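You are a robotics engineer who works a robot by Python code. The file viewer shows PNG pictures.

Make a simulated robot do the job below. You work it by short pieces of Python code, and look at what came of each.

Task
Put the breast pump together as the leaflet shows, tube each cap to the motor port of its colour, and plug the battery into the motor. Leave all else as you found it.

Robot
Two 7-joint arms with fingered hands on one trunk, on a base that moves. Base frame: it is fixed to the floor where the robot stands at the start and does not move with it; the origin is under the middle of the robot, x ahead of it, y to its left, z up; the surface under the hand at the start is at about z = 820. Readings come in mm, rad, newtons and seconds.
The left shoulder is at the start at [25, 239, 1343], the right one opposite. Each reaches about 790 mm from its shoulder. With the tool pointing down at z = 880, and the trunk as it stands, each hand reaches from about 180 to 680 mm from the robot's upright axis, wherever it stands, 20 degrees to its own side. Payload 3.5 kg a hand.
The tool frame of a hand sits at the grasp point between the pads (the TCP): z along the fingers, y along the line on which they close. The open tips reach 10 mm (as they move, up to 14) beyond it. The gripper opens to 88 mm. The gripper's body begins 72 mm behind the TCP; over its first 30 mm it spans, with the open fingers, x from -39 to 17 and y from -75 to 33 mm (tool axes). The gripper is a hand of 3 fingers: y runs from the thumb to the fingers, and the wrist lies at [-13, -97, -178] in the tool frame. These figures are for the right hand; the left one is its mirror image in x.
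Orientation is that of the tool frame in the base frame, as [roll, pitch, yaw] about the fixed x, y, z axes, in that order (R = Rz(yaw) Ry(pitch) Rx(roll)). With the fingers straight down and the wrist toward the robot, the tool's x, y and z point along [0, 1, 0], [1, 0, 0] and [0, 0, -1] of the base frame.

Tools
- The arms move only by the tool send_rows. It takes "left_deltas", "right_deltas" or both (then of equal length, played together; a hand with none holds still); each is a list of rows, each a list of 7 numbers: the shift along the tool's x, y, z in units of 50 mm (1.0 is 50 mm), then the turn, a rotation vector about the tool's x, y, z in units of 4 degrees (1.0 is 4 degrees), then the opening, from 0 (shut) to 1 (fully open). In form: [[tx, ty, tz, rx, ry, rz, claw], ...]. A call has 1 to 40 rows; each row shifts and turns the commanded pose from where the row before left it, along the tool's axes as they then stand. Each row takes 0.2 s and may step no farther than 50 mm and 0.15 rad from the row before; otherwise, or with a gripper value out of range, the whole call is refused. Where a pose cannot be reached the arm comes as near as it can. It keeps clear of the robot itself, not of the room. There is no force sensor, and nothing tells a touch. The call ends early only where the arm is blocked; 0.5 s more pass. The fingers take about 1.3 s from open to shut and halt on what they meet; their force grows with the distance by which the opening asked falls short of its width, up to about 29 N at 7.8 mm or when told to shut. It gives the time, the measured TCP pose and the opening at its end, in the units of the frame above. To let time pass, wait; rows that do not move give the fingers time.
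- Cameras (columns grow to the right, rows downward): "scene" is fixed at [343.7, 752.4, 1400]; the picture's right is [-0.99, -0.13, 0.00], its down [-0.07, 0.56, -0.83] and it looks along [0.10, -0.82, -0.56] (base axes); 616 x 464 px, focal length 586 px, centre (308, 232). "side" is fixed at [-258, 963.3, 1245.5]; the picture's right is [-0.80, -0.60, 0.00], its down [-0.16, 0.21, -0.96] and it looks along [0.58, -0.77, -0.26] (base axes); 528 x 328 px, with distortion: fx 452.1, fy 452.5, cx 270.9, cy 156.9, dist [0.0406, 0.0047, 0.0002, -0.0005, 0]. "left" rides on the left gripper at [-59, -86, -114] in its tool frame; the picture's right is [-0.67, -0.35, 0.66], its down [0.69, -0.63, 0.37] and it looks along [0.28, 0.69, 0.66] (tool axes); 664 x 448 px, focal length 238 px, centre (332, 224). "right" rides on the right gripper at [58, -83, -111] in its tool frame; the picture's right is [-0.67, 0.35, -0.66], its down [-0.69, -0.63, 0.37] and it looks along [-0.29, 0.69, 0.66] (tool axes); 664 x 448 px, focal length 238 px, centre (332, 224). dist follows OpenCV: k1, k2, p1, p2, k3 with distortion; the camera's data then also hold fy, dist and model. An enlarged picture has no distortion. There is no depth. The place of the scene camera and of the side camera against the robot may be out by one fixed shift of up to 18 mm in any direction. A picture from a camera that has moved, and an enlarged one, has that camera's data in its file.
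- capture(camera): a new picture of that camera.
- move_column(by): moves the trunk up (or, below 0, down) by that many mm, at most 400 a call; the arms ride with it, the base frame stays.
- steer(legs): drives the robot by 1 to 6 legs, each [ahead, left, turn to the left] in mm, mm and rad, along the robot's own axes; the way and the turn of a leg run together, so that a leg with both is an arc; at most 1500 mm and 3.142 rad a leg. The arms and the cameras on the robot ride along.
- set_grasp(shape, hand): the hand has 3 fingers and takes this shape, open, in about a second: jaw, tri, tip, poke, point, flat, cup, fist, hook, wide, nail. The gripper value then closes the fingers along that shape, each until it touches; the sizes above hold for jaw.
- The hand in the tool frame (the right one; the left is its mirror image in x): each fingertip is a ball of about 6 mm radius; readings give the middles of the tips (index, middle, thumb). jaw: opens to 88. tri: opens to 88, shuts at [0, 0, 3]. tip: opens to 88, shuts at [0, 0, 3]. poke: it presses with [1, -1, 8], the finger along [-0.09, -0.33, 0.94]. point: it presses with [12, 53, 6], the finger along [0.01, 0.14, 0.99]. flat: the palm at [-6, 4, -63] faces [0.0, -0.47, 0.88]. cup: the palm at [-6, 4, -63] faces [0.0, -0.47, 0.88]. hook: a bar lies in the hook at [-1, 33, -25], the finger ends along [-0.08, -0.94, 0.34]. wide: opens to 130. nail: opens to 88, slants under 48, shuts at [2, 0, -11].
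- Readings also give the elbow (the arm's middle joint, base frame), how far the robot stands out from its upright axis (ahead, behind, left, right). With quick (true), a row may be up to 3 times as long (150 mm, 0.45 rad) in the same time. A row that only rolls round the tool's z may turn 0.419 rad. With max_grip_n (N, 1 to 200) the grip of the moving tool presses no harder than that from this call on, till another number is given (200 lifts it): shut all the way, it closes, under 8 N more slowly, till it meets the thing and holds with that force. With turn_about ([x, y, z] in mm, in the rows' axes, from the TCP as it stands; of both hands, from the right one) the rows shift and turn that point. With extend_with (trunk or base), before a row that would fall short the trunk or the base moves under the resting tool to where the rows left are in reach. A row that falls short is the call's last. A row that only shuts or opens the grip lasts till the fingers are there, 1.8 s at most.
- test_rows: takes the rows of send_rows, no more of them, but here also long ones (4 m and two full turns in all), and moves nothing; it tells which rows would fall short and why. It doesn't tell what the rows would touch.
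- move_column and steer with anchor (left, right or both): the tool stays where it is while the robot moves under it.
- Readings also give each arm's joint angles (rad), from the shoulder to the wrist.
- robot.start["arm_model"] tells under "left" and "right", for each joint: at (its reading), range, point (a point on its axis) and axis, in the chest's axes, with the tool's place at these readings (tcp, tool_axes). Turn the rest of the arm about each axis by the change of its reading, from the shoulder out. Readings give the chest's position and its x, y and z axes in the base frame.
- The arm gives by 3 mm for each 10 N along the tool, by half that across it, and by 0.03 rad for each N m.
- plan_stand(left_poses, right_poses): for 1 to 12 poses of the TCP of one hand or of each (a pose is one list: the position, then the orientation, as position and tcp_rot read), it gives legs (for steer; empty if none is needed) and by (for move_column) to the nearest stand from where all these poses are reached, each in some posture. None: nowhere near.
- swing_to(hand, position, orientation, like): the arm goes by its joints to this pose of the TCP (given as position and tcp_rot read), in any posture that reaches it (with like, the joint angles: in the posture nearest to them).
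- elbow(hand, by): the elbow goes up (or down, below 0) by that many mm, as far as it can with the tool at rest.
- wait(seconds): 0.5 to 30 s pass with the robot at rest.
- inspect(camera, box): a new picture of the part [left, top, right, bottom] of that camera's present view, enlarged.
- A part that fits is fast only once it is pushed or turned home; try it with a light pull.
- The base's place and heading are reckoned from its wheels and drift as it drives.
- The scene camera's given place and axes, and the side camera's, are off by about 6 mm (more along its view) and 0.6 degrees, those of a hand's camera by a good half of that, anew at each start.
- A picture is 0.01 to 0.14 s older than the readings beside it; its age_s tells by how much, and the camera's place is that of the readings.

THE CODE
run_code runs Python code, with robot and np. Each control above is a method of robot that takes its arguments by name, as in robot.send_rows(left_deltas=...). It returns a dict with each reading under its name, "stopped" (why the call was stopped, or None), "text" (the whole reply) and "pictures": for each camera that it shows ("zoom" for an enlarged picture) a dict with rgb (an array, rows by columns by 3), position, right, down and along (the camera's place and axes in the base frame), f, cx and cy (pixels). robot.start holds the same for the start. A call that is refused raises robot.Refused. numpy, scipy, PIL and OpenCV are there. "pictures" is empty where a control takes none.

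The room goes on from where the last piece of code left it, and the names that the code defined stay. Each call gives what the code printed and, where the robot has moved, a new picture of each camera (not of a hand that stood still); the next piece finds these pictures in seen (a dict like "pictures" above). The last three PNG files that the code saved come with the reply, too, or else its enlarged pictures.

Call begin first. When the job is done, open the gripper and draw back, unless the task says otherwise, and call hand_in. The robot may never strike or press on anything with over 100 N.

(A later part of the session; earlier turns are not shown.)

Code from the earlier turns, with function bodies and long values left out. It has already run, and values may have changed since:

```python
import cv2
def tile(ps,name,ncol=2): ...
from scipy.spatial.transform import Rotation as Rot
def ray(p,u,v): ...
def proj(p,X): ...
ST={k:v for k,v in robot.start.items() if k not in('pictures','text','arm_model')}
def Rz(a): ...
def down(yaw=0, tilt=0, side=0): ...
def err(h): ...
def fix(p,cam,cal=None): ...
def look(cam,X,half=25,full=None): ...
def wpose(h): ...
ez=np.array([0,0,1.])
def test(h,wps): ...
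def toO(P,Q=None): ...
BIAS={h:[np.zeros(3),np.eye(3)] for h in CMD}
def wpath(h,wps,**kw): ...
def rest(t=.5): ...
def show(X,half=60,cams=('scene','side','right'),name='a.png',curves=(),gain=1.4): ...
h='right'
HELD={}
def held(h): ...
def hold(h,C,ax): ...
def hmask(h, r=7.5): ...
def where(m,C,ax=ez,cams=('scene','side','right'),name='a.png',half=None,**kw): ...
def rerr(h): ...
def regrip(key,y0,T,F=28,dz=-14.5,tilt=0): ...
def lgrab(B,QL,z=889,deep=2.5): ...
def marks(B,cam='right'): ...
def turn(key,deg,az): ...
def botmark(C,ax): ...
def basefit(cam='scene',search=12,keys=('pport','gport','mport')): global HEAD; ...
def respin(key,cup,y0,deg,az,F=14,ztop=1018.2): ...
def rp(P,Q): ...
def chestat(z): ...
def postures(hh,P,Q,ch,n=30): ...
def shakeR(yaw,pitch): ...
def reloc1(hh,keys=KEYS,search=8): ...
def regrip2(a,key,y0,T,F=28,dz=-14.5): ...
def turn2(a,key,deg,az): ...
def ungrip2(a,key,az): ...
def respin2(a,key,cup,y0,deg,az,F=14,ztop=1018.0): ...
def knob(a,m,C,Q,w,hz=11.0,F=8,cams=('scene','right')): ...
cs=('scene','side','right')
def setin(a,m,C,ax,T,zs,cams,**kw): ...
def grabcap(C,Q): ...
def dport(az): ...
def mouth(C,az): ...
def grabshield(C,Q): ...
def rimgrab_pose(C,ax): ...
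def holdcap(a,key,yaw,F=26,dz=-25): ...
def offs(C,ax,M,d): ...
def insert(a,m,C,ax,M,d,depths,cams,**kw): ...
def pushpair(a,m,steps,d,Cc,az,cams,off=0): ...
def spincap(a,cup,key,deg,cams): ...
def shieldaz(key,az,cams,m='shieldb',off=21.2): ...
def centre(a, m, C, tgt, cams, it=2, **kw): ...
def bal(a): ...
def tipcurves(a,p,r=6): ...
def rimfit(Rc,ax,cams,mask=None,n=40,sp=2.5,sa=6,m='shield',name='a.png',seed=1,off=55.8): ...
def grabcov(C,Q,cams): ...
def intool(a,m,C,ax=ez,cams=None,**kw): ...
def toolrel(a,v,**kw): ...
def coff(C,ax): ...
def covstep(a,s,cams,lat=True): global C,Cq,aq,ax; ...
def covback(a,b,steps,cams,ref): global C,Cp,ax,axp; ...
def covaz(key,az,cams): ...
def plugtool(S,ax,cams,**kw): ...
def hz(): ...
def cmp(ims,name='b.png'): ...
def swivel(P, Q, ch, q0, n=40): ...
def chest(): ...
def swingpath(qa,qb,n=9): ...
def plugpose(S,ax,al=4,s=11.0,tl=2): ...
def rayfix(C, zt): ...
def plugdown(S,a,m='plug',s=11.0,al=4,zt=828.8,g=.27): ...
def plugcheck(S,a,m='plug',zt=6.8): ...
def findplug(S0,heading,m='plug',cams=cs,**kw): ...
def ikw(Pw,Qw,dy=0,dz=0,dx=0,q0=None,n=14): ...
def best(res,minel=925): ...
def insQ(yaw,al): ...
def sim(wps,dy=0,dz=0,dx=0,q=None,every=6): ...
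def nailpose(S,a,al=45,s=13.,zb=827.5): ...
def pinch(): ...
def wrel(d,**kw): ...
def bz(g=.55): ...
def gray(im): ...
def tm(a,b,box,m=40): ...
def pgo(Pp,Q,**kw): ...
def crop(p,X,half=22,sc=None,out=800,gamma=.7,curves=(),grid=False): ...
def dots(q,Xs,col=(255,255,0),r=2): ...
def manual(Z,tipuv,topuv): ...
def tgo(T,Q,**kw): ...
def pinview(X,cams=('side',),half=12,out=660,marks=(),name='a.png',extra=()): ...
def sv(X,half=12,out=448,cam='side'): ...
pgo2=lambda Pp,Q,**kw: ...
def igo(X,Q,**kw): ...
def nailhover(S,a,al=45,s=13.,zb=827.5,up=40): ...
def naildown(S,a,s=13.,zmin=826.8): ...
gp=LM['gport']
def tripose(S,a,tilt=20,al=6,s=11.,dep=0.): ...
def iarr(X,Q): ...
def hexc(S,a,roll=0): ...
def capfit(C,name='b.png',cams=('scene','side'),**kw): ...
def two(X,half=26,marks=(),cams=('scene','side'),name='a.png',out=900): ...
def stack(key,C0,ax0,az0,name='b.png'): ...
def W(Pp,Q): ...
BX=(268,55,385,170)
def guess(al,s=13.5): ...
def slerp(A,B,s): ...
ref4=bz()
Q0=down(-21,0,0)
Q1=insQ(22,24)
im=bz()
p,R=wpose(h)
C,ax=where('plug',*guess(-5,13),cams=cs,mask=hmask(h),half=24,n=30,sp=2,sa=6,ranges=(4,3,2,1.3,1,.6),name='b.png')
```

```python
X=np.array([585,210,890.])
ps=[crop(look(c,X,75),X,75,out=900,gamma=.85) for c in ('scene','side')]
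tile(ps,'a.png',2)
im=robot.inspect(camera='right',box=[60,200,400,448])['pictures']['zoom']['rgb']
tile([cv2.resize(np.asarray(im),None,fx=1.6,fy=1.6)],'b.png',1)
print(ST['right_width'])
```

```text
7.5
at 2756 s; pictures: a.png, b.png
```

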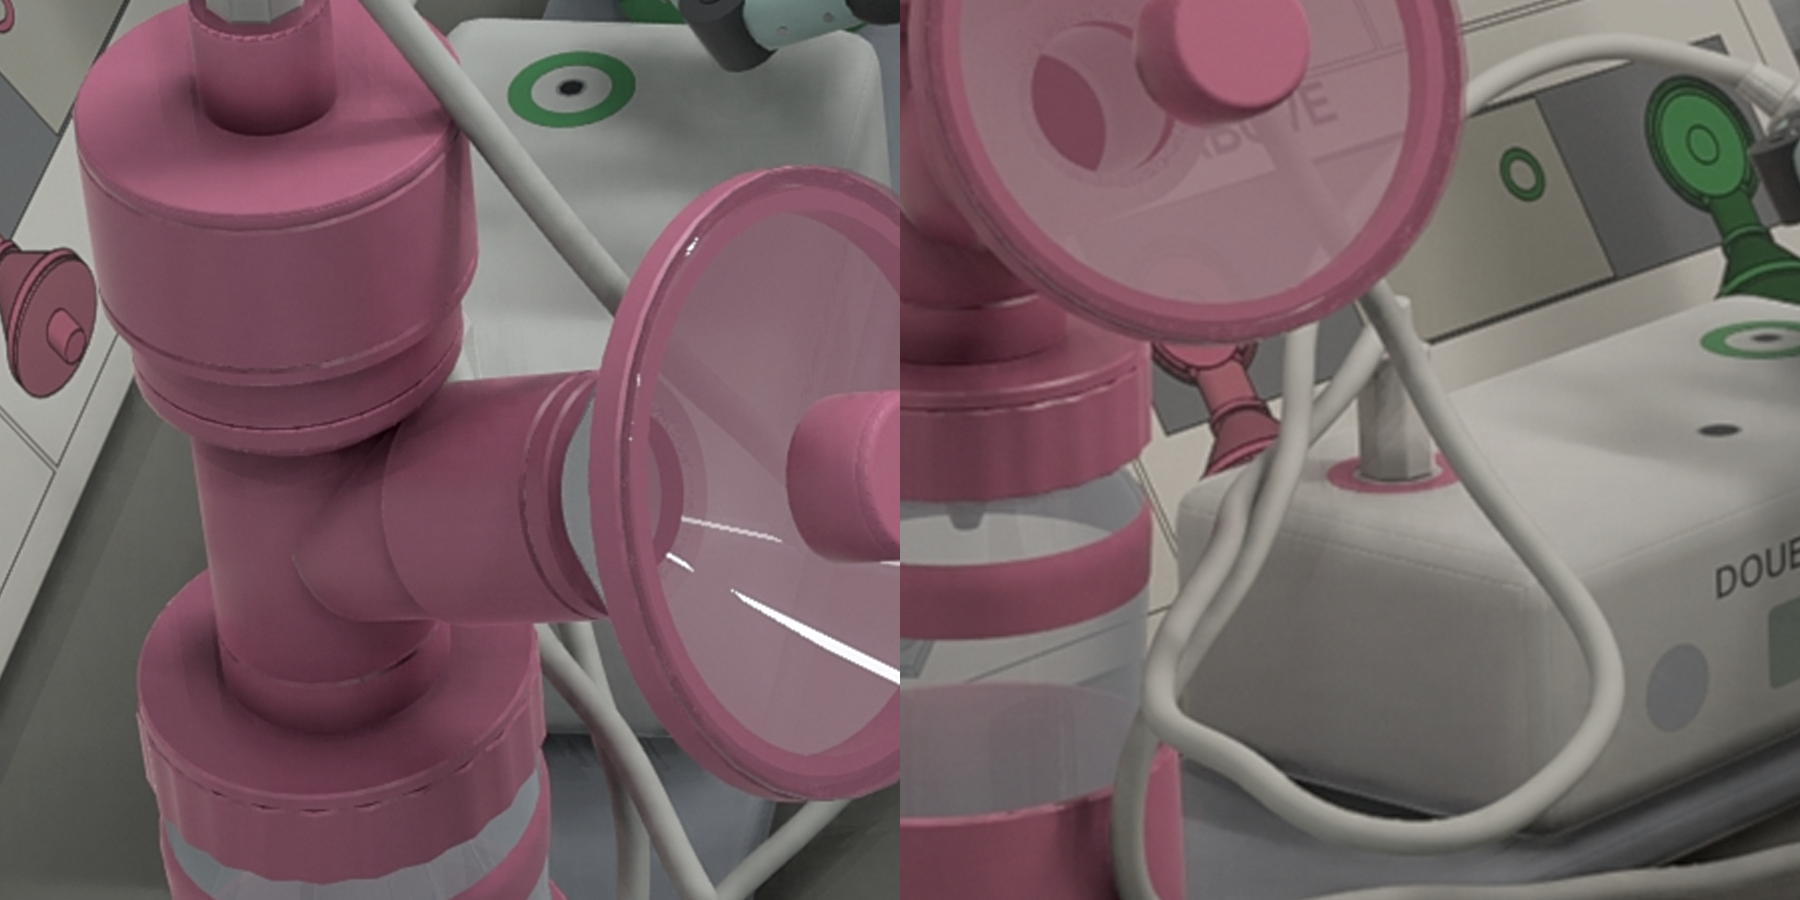

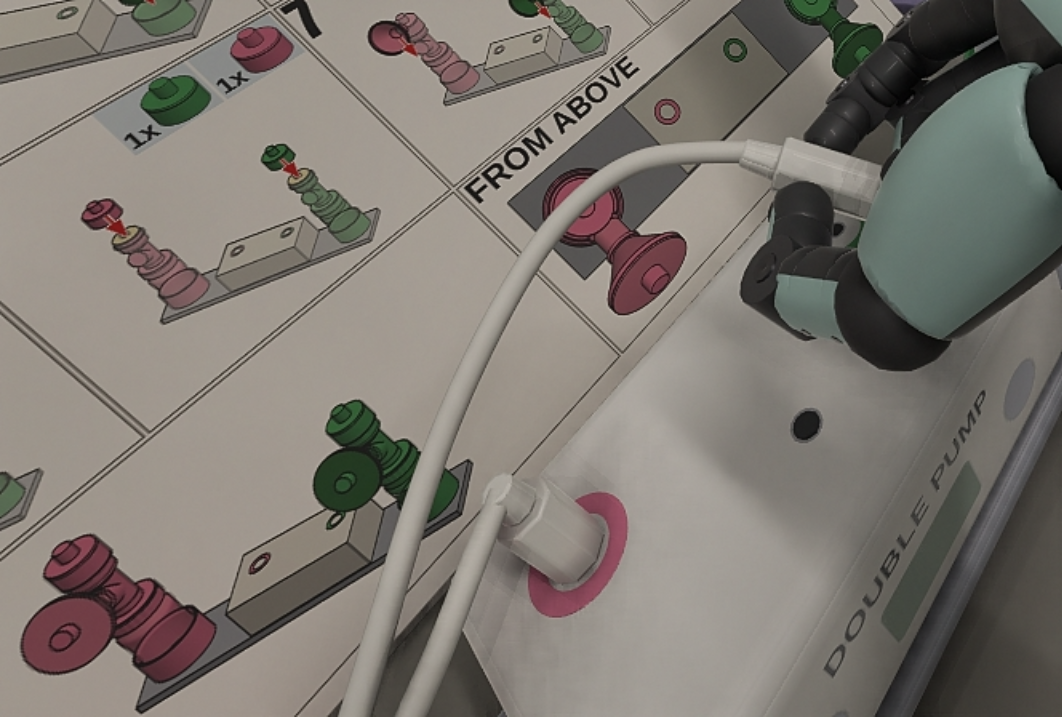

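```python
C,ax=where('plug',*guess(-32,13),cams=cs,mask=hmask(h),half=24,n=30,sp=2,sa=5,ranges=(4,3,2,1.3,1,.6),name='b.png');p,R=wpose(h);print(R.T@(C-p),R.T@ax,np.degrees(np.arcsin(R.T@ax)))
Z=two(pinch(),34,marks=[C+12.5*ax,C-29.5*ax,gp])
print(pinch(),(C-pinch())@ax)
```

```text
plug score 59/131 C [561.42 103.08 919.09] ax [-45.42 -25.42 -33.74]
[-10.59   3.   -15.31] [-0.84  0.13 -0.52] [-57.37   7.7  -31.48]
[568.47 110.31 929.03] 13.643258567530818
at 2756 s; pictures: b.png, a.png
```

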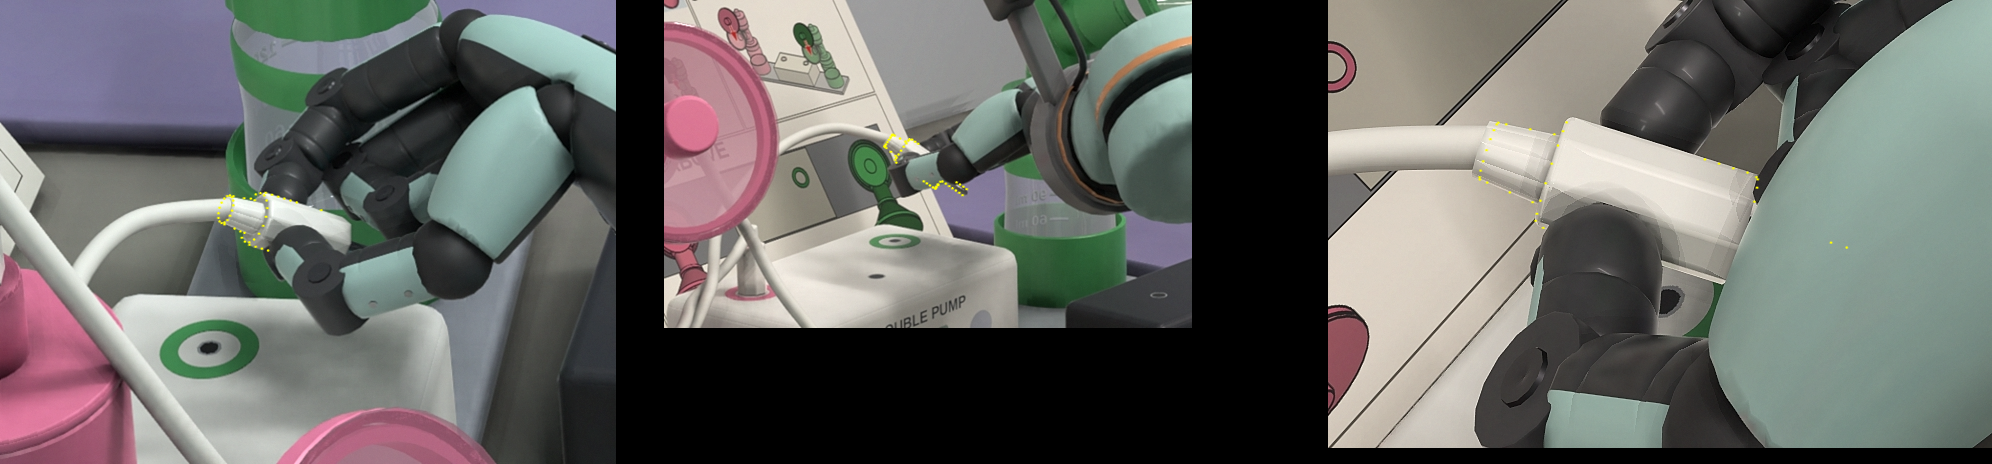

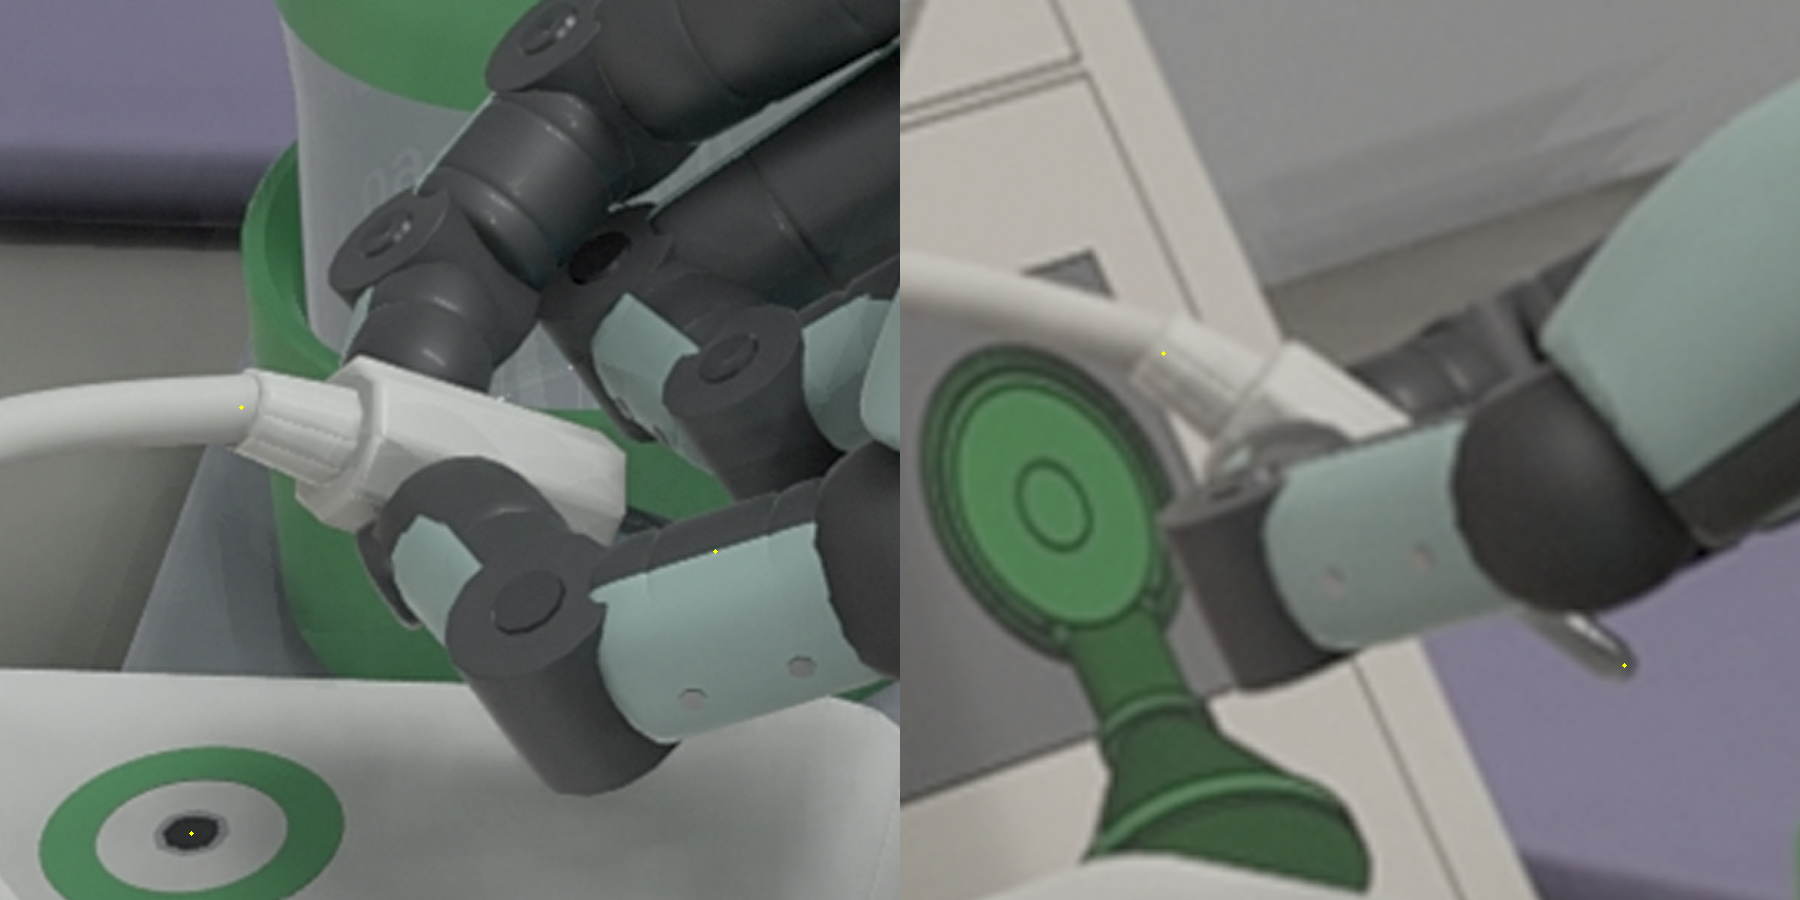

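```python
X=np.array([585,210,890.])
qs=crop(look('side',X,75),X,75,out=900,gamma=.85)
pw=fix(robot.inspect(camera='right',box=[60,200,400,448])['pictures']['zoom'],'right')
side_pts=np.array([(1750,85),(1690,58),(1620,46),(1550,60),(1470,100),(1400,165),(1340,250),(1300,345),(1297,430),(1270,510),(1235,580),(1190,660),(1140,740),(1128,810)],float)-[900,0]
wr=np.array([(745,152),(690,152),(630,165),(570,210),(520,285),(470,380),(425,485),(400,570),(380,650),(362,712)])/1.6
sp=np.concatenate([np.linspace(a_,b_,20) for a_,b_ in zip(side_pts,side_pts[1:])])
for u,v in wr:
    o,d=ray(pw,u,v);ts=np.arange(60,220,.5);P=o+ts[:,None]*d;uv=proj(qs,P);D=np.linalg.norm(uv[:,None]-sp[None],axis=2).min(1);i=D.argmin();print(P[i].round(),D[i].round(1))
hold(h,C+11.8*ax,ax);Tn,an=held(h);print(Tn,an)
```

```text
[587. 114. 934.] 1.0
[594. 123. 939.] 1.4
[606. 132. 940.] 0.2
[620. 147. 933.] 4.6
[600. 166. 939.] 0.3
[566. 179. 954.] 1.0
[548. 187. 960.] 0.3
[589. 211. 917.] 0.2
[529. 194. 964.] 0.9
[525. 196. 965.] 0.4
[553.01  98.01 912.53] [-0.71 -0.43 -0.56]
at 2756 s; pictures: 9688_zoom.png, 9689_zoom.png
```

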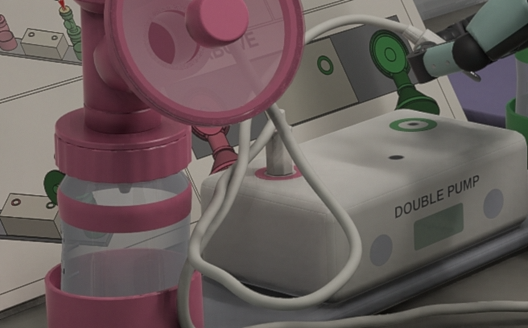

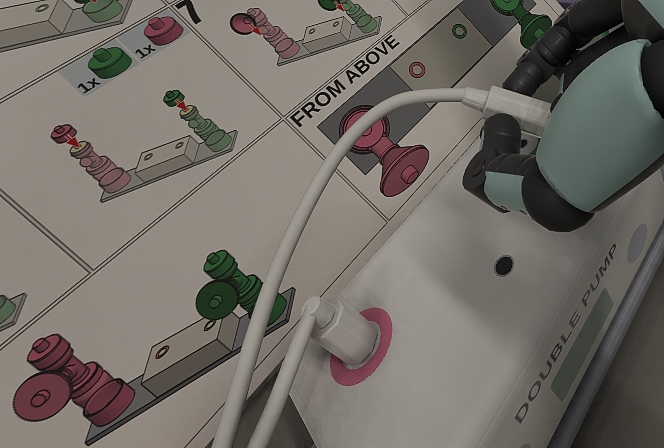

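```python
wrel([-22,-4,0],step=5);wrel([0,0,-21],step=5);rest(1)
def refit(name='b.png',cams=cs,**kw):
    T,a_=held(h);C,ax=where('plug',T-11.8*a_,a_,cams=cams,mask=hmask(h),half=24,name=name,**{**dict(n=24,sp=1.5,sa=5,ranges=(3,2,1.3,1,.6)),**kw})
    hold(h,C+11.8*ax,ax);T,a_=held(h);print('tip',T,'tilt from vertical %.1f'%np.degrees(np.arccos(-ax[2])),'tool',HELD[h]);return T,a_
T,an=refit()
show([570,190,890],110,name='c.png',gain=1.2);print(ST['right_width'],ST['right_joint angles'],ST['right_elbow'])
```

```text
plug score 66/131 C [539.14  99.13 899.43] ax [-47.55 -23.81 -32.75]
tip [530.43  94.37 893.05] tilt from vertical 57.2 tool (array([-20.6 ,   2.6 , -22.91]), array([-0.83,  0.1 , -0.54]))
7.3 [0.131, 0.18, -0.38, 1.682, -0.553, -1.045, 2.712] [105.0, 7.3, 959.6]
at 2761 s; pictures: scene, right, side, b.png, c.png
```

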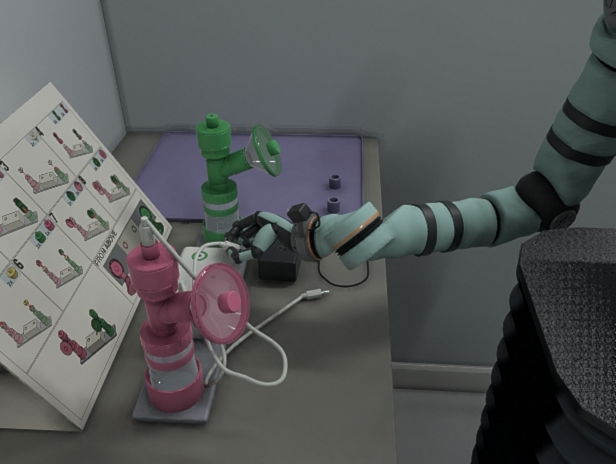

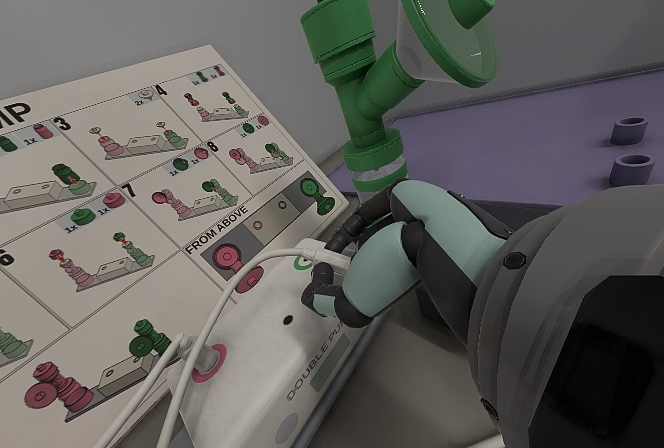

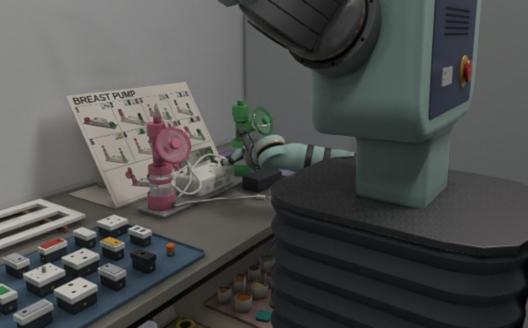

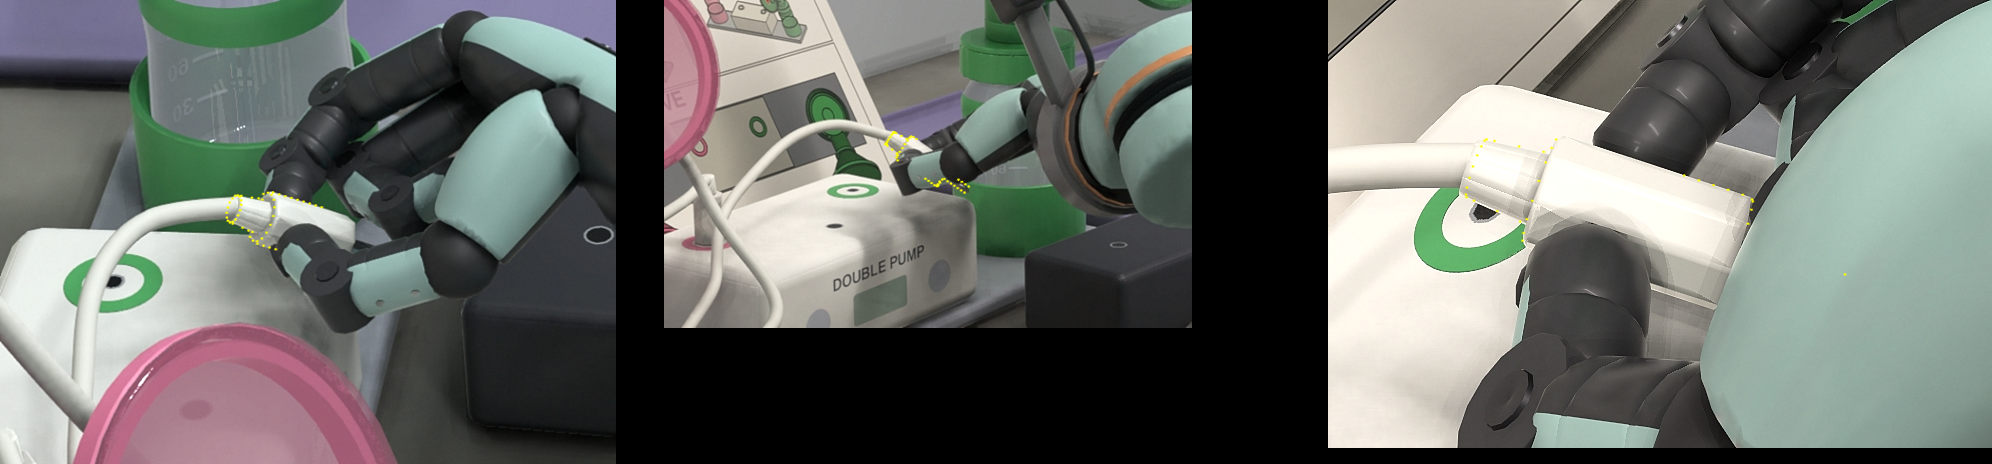

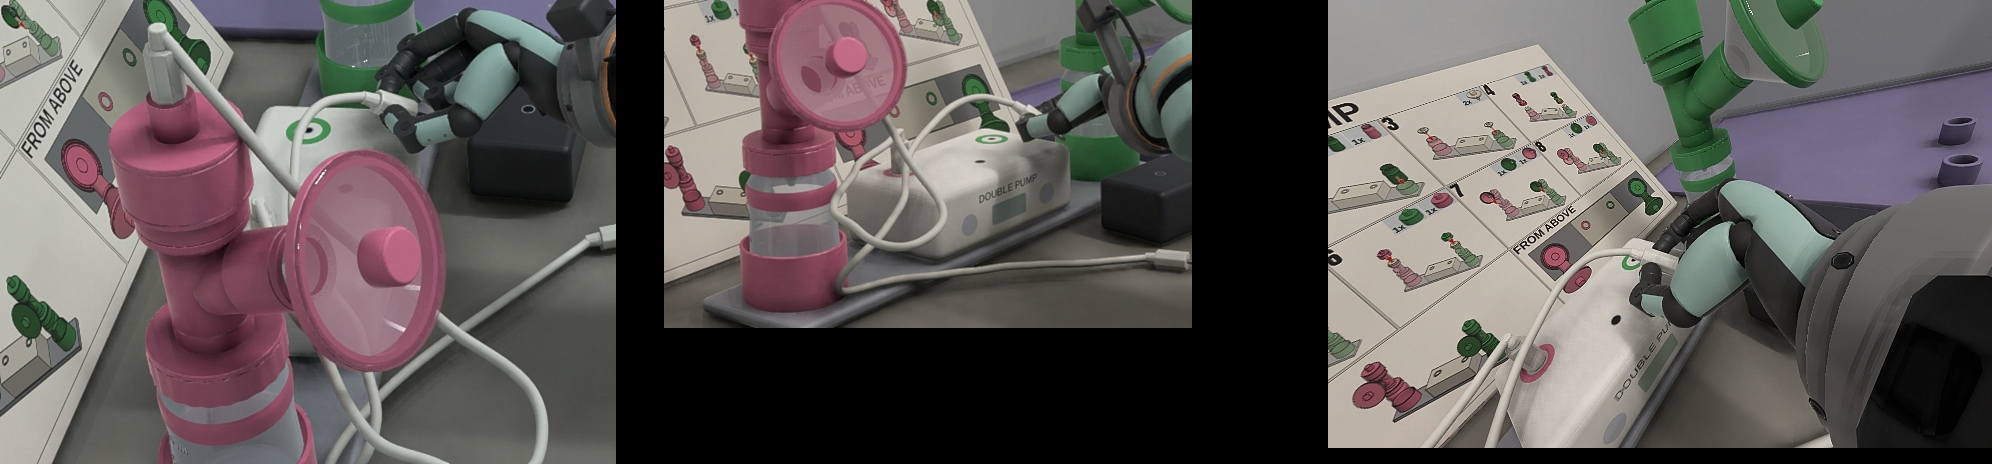

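```python
T,an=held(h);d=np.r_[gp[:2],890.]-T;wrel(d,step=6);rest(1)
T,an=refit()
Z=two(gp+[4,3,10],26,marks=[T,gp]);print(ST['right_width'],ST['right_joint angles'],ST['right_elbow'],pinch())
```

```text
plug score 56/133 C [604.7  103.39 895.01] ax [-42.43 -24.43 -37.69]
tip [596.74  98.51 887.79] tilt from vertical 52.3 tool (array([-20.12,   2.46, -21.17]), array([-0.88,  0.13, -0.46]))
7.4 [0.332, 0.164, -0.342, 1.415, -0.562, -0.972, 2.751] [165.3, 22.9, 972.6] [612.23 109.37 904.65]
at 2770 s; pictures: scene, right, side, b.png, a.png
```

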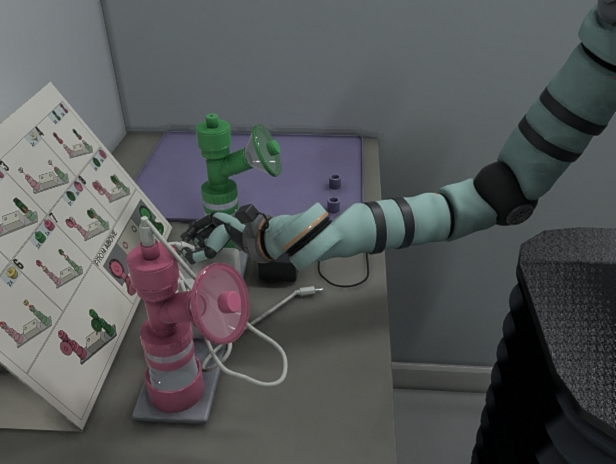

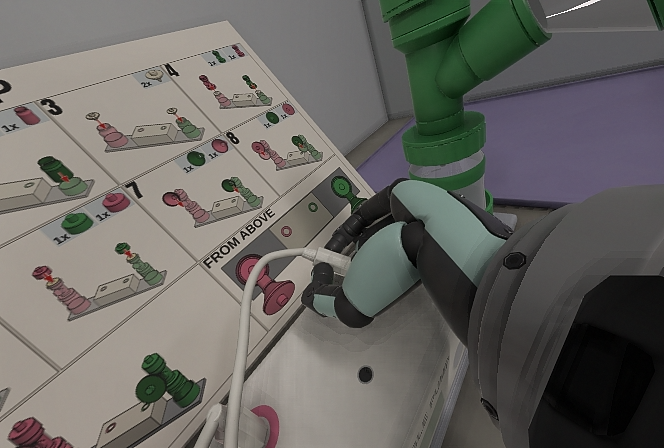

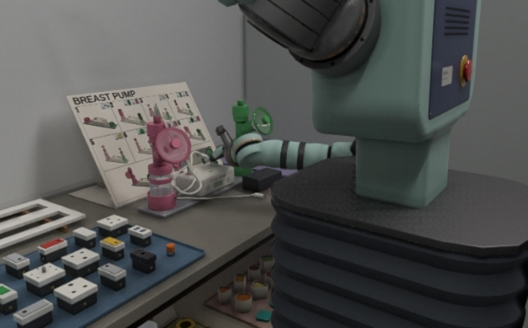

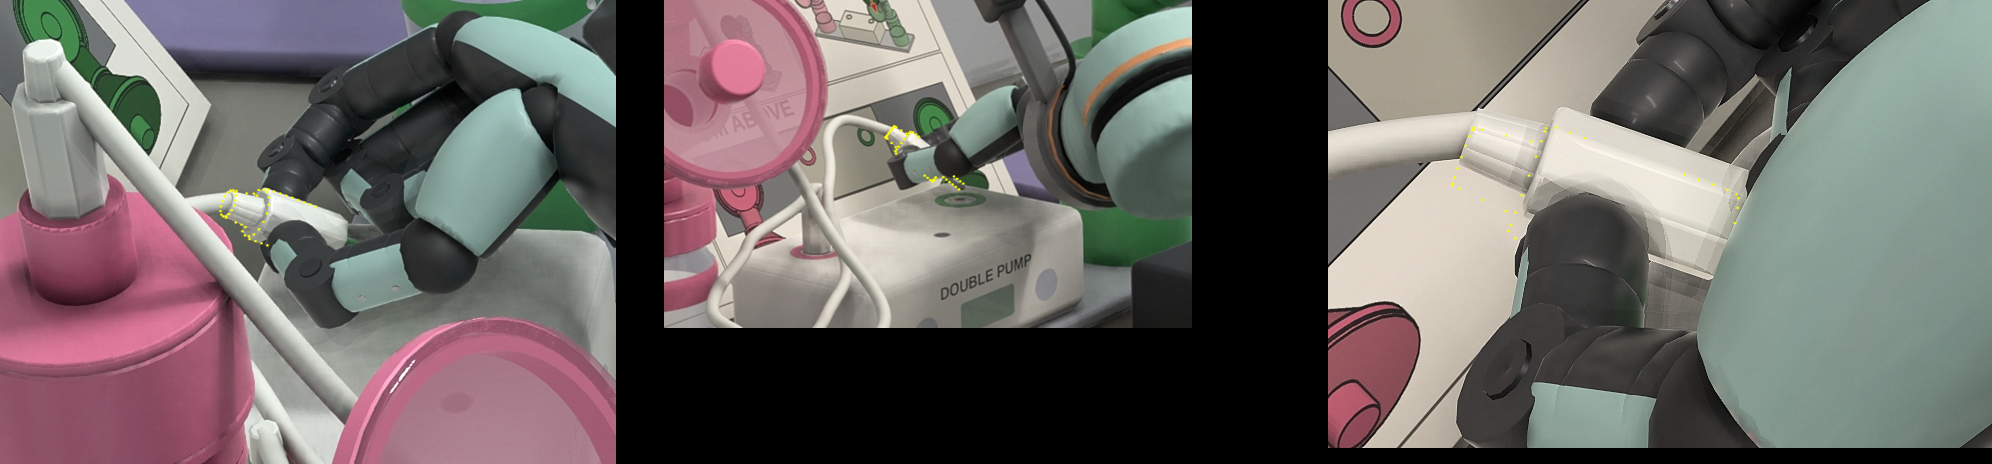

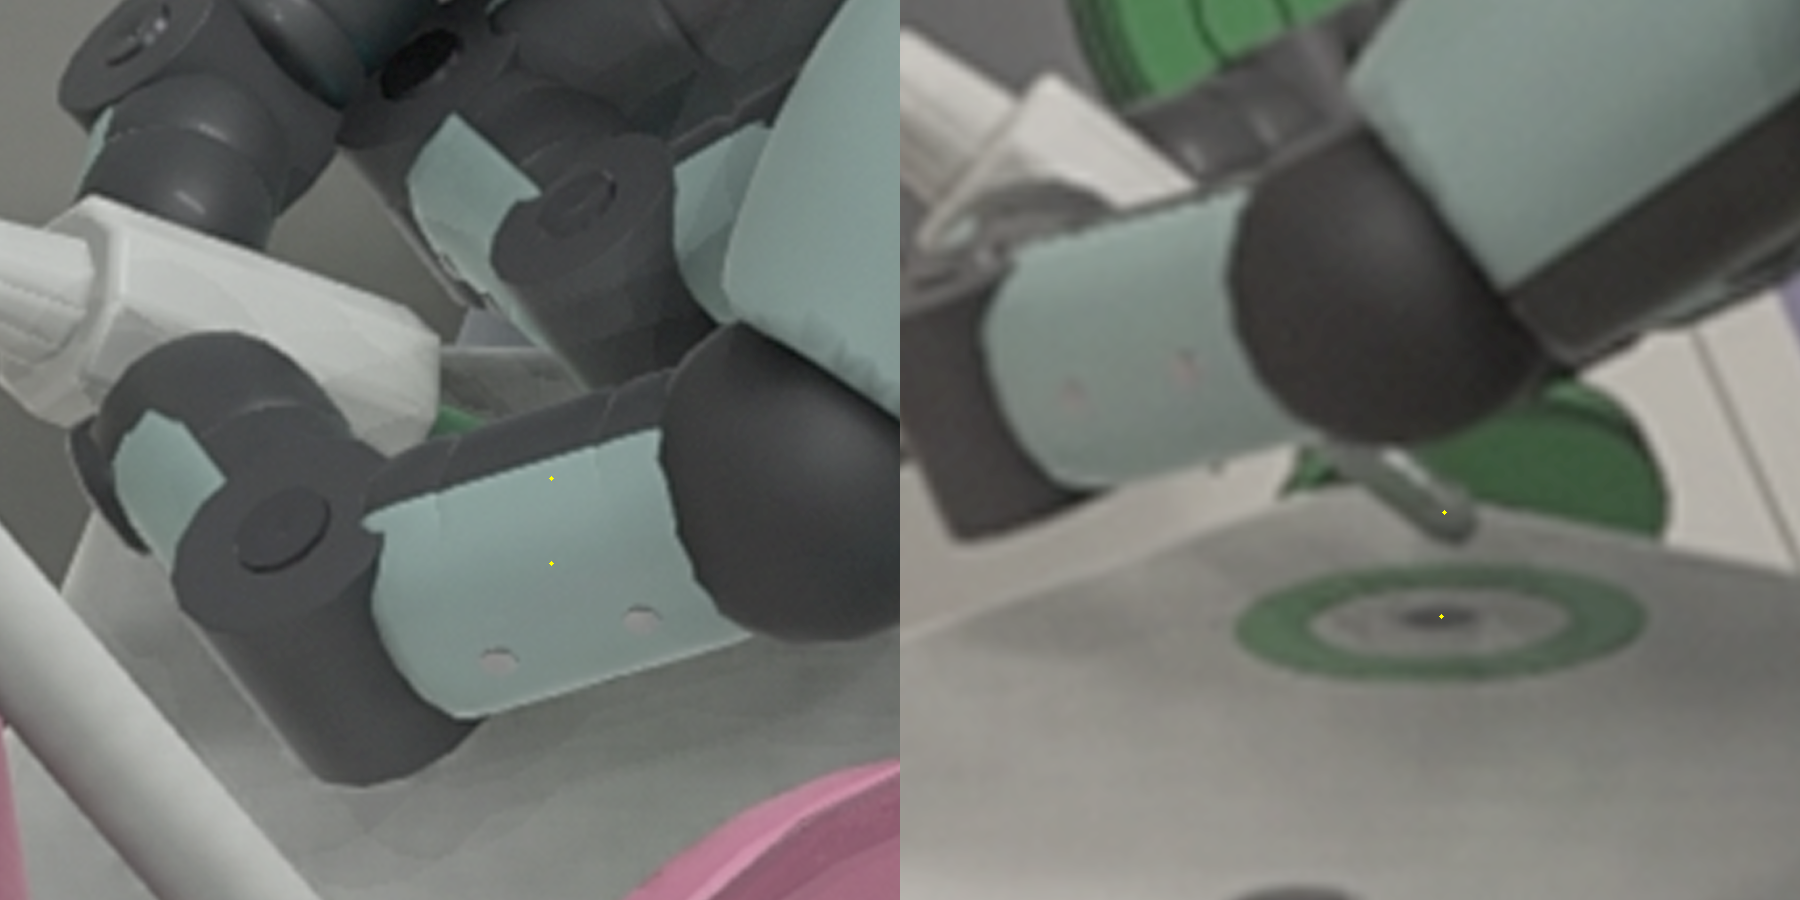

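```python
T,an=refit(cams=('scene','side'),n=30,sa=3)
Z=[crop(look(c,T-20*an,26),T-20*an,26,out=900) for c in ('scene','side')]
tile([dots(q,hexc(T-11.8*an,an,0)+[T,gp],r=1) for q in Z],'a.png',2)
```

```text
plug score 45/96 C [603.97 104.15 895.28] ax [-44.96 -22.11 -36.82]
tip [595.64  99.71 888.21] tilt from vertical 53.2 tool (array([-19.97,   0.93, -21.87]), array([-0.87,  0.09, -0.48]))
at 2770 s; pictures: b.png, a.png
```

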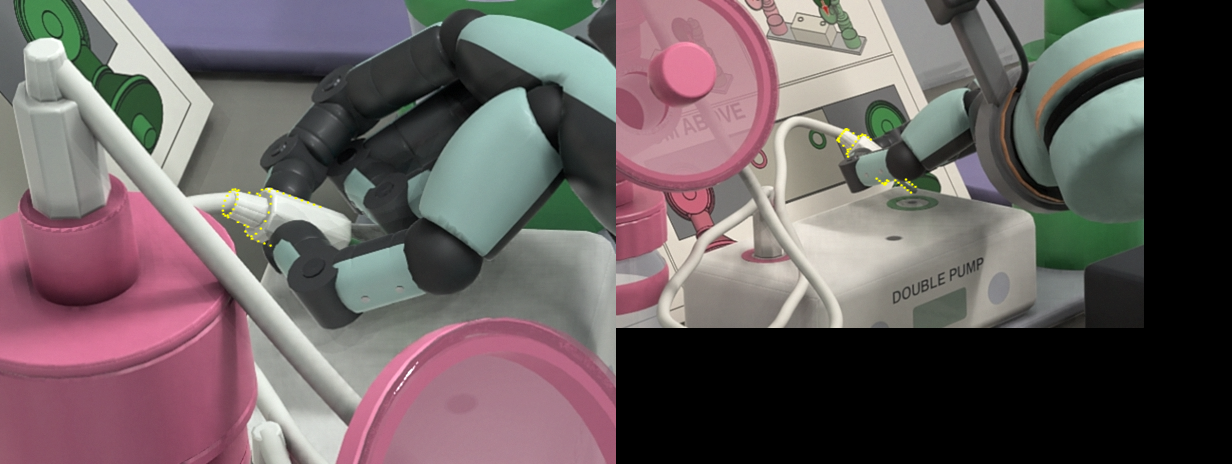

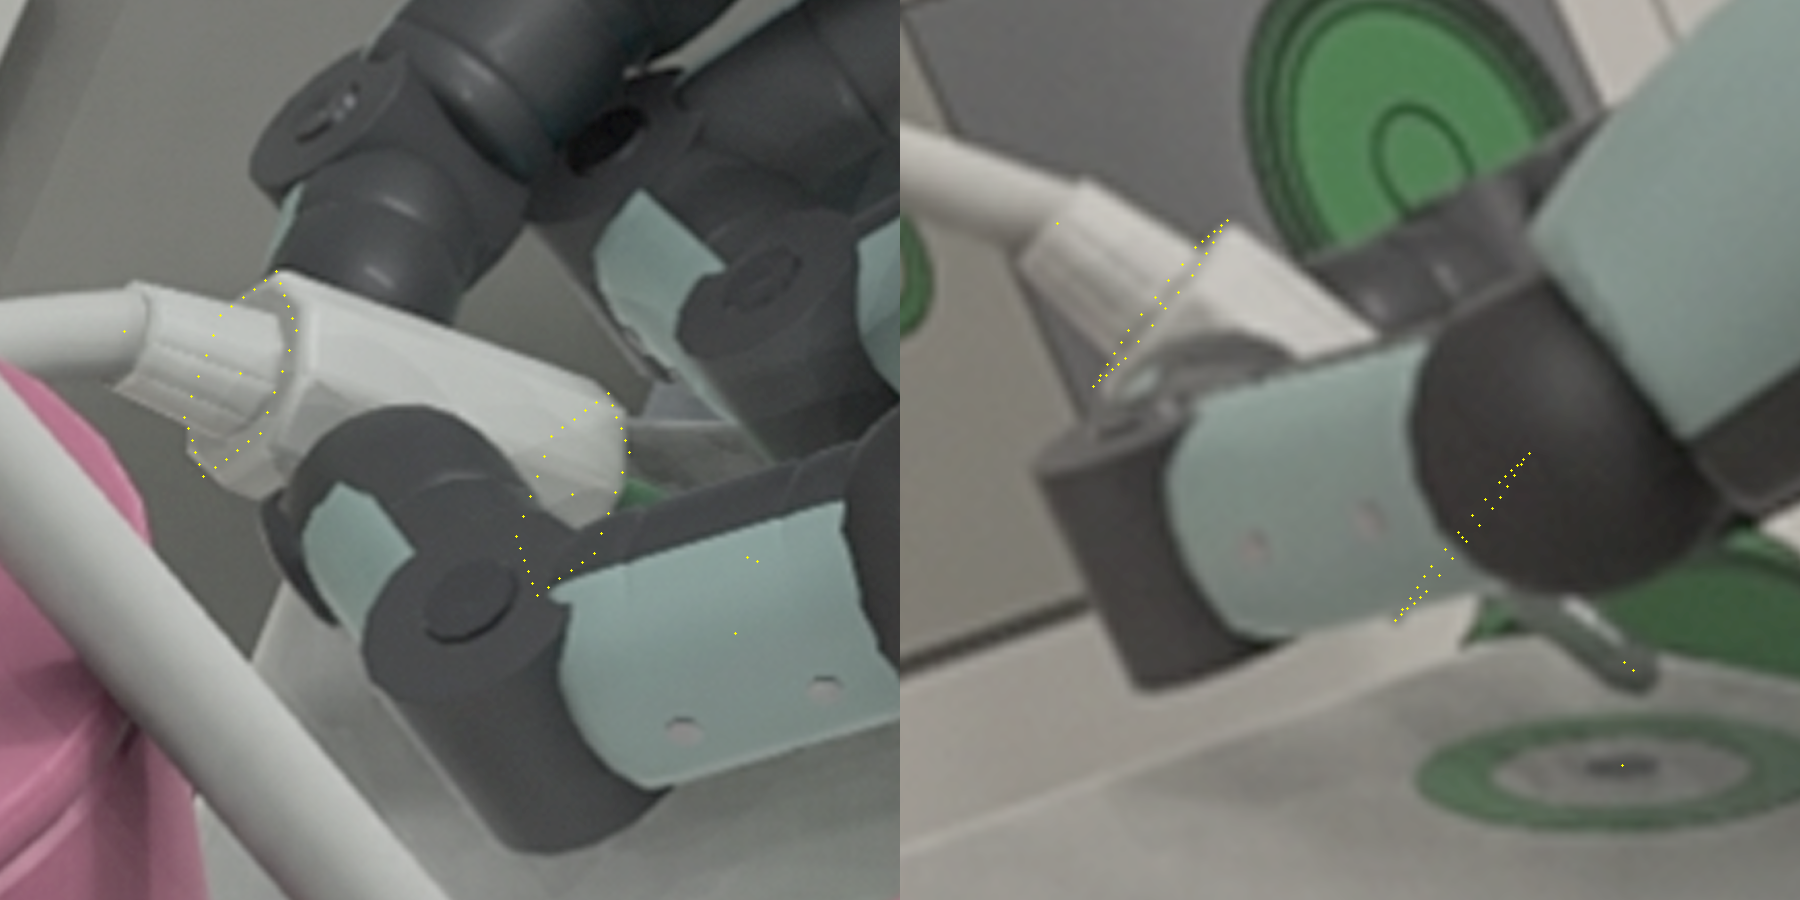

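```python
hold(h,np.array([595.7,98.8,887.6]),an)
ims=[]
def sview(X=gp+[3,2,5],half=12): return sv(X,half,out=480)
def tmove(Tt,step=1.5):
    T,_=held(h);wrel(np.array(Tt)-T,step=step);T,_=held(h);print('T',T,'err',err(h)[0]-BIAS[h][0],ST['right_width'])
for Tt in ([598.4,98.5,886],[598.4,98.5,883.5],[598.0,98.3,882.3],[597.3,97.9,881.3]):
    tmove(Tt);ims.append(sview())
tile(ims,'a.png',4)
```

```text
T [599.6  99.2 886.2] err [-1.53  0.33 -0.19] 7.4
T [597.5  97.6 884.1] err [-2.43 -0.57  0.41] 7.4
T [598.2 100.  881.7] err [-2.23  1.13 -0.19] 7.4
T [597.11  97.44 882.01] err [-2.43  0.64  0.6 ] 7.2
at 2775 s; pictures: scene, right, side, a.png
```

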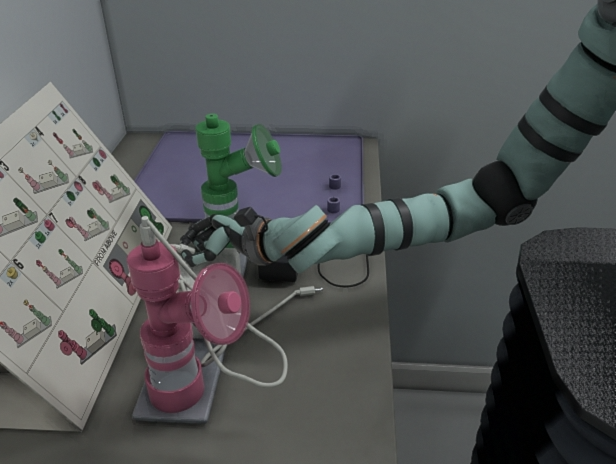

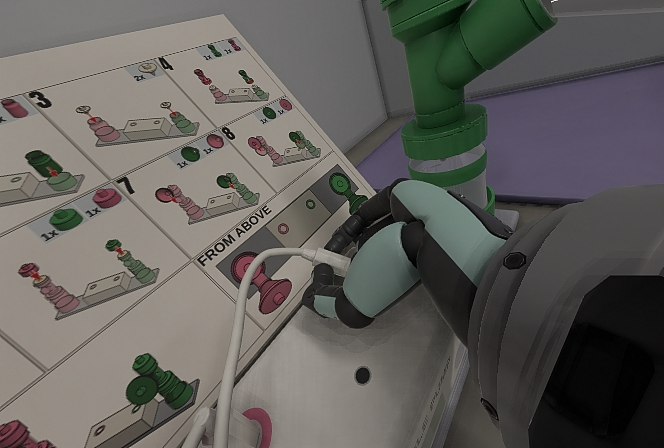

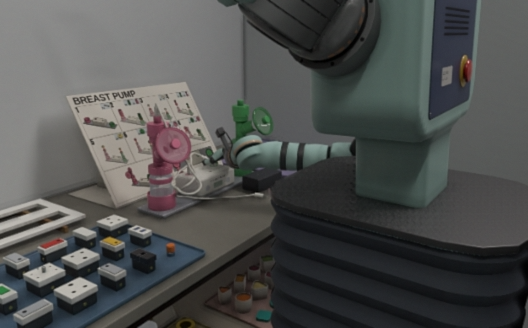

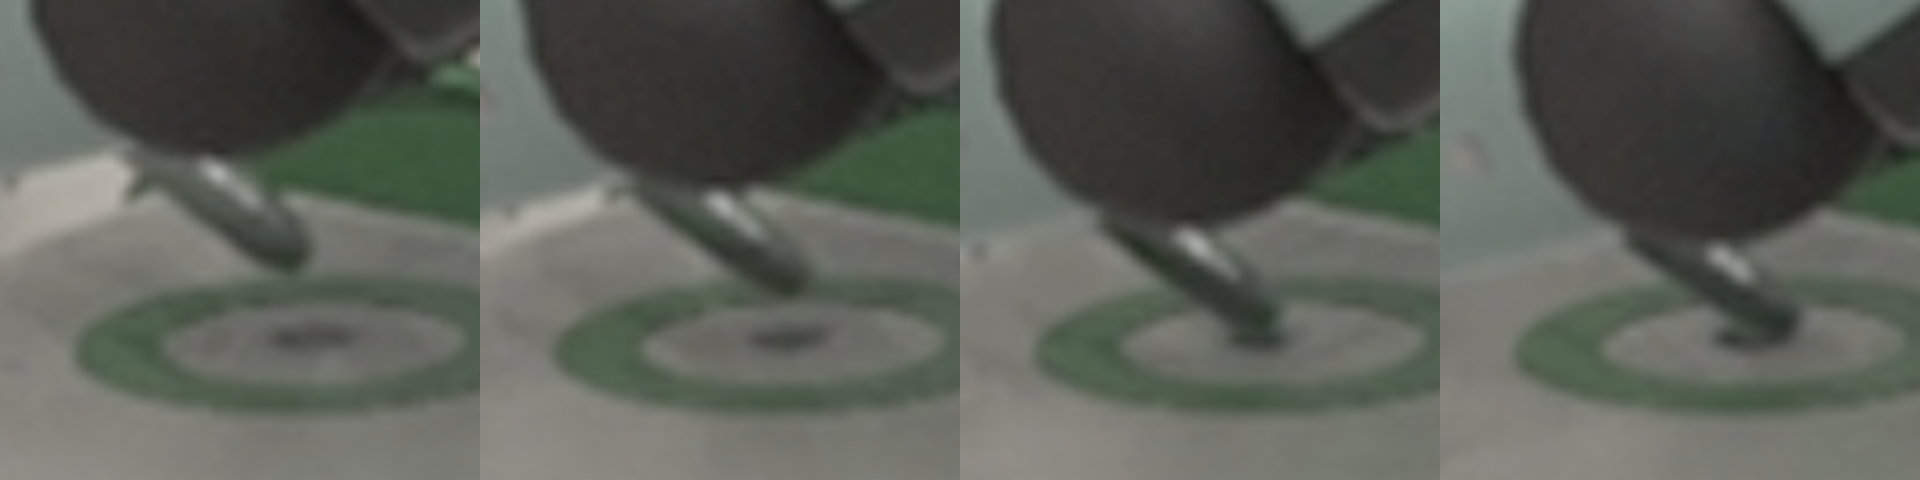

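```python
RT=np.array([-.8,-.6,0]);LS=np.array([.6,-.8,0])  # side view: right, and away from the camera
def sview(X=gp+[0,0,2],half=8): 
    q=crop(look('side',X,half),X,half,out=480);return dots(q,[gp],r=1)
ims=[]
for d in (np.array([0,0,2.])-1.2*RT,[0,0,-1.2],[0,0,-1],[0,0,-.8]):
    wrel(d,step=1.5);ims.append(sview());print(held(h)[0],ST['right_width'])
tile(ims,'a.png',4)
```

```text
[598.71  97.72 883.04] 7.1
[599.31  98.92 882.64] 7.1
[597.61  98.22 881.44] 7.2
[598.41  97.92 881.34] 7.1
at 2779 s; pictures: scene, side, a.png
```

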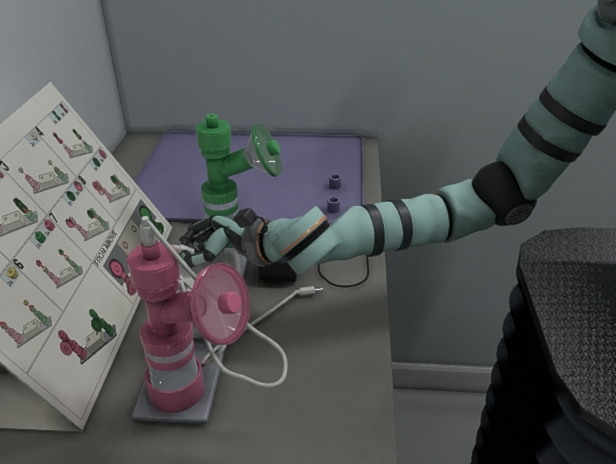

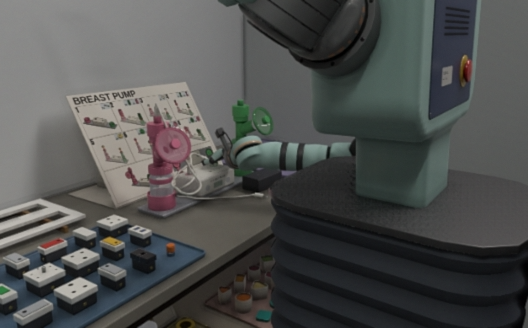

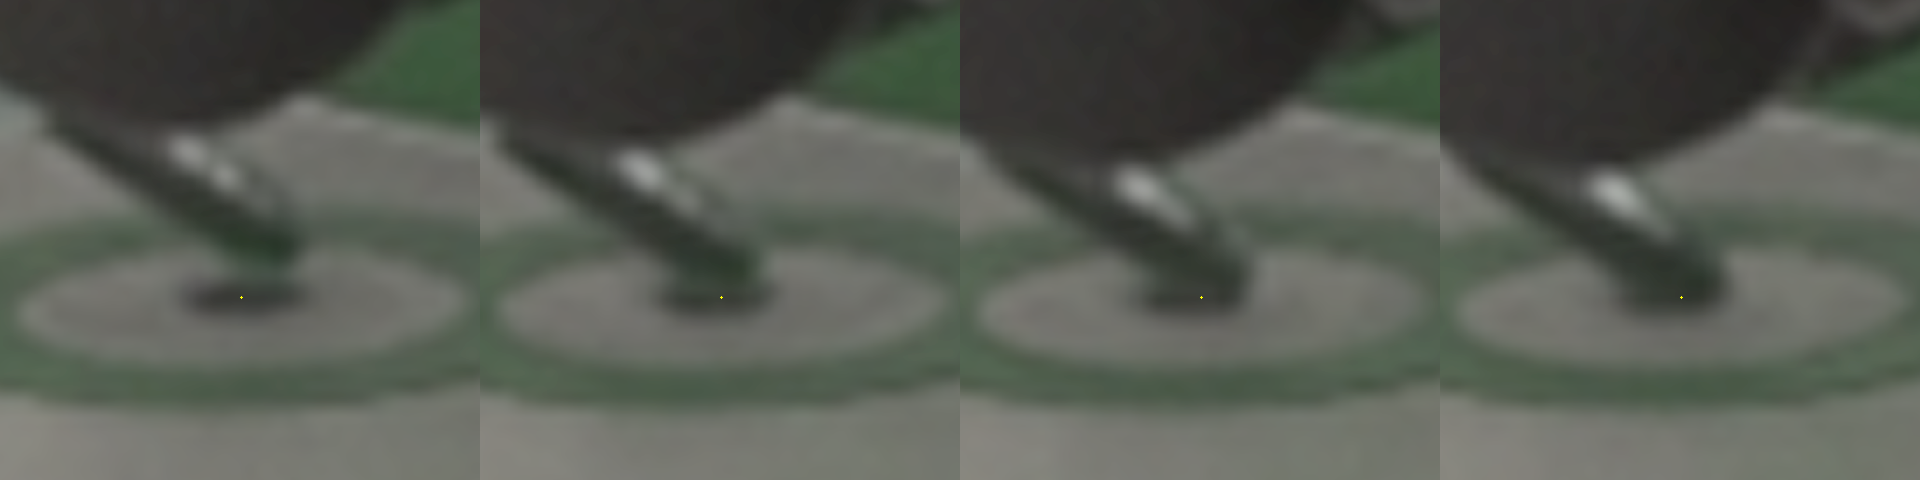

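```python
ah=np.r_[an[:2],0]/np.linalg.norm(an[:2]);print(ah)
Q=wpose(h)[1];uh=-np.r_[Q[:2,2],0];uh/=np.linalg.norm(uh);print(uh)
L=26.;th=55.
def vault(th2,inw=0.,u=None):
    global th,L
    u=uh if u is None else u
    f=lambda t,L_: -u*L_*np.sin(np.radians(t))+ez*L_*np.cos(np.radians(t))
    d=f(th2,L-inw)-f(th,L);wrel(d,step=1.2);th=th2;L-=inw
    print('th',th,'L',L,'err',err(h)[0]-BIAS[h][0],ST['right_width'])
ims=[]
for t2,i_ in((52,.7),(48,.4),(43,.3),(38,.3)):
    vault(t2,i_);ims.append(sview())
tile(ims,'a.png',4)
```

```text
[-0.88 -0.47  0.  ]
[-0.93 -0.37 -0.  ]
th 52 L 25.3 err [-2.12  0.52  0.64] 7.1
th 48 L 24.900000000000002 err [-1.6  -0.74 -0.15] 7.1
th 43 L 24.6 err [-2.69 -0.5   0.92] 7.1
th 38 L 24.3 err [-3.71  0.28  0.07] 7.1
at 2784 s; pictures: scene, right, side, a.png
```

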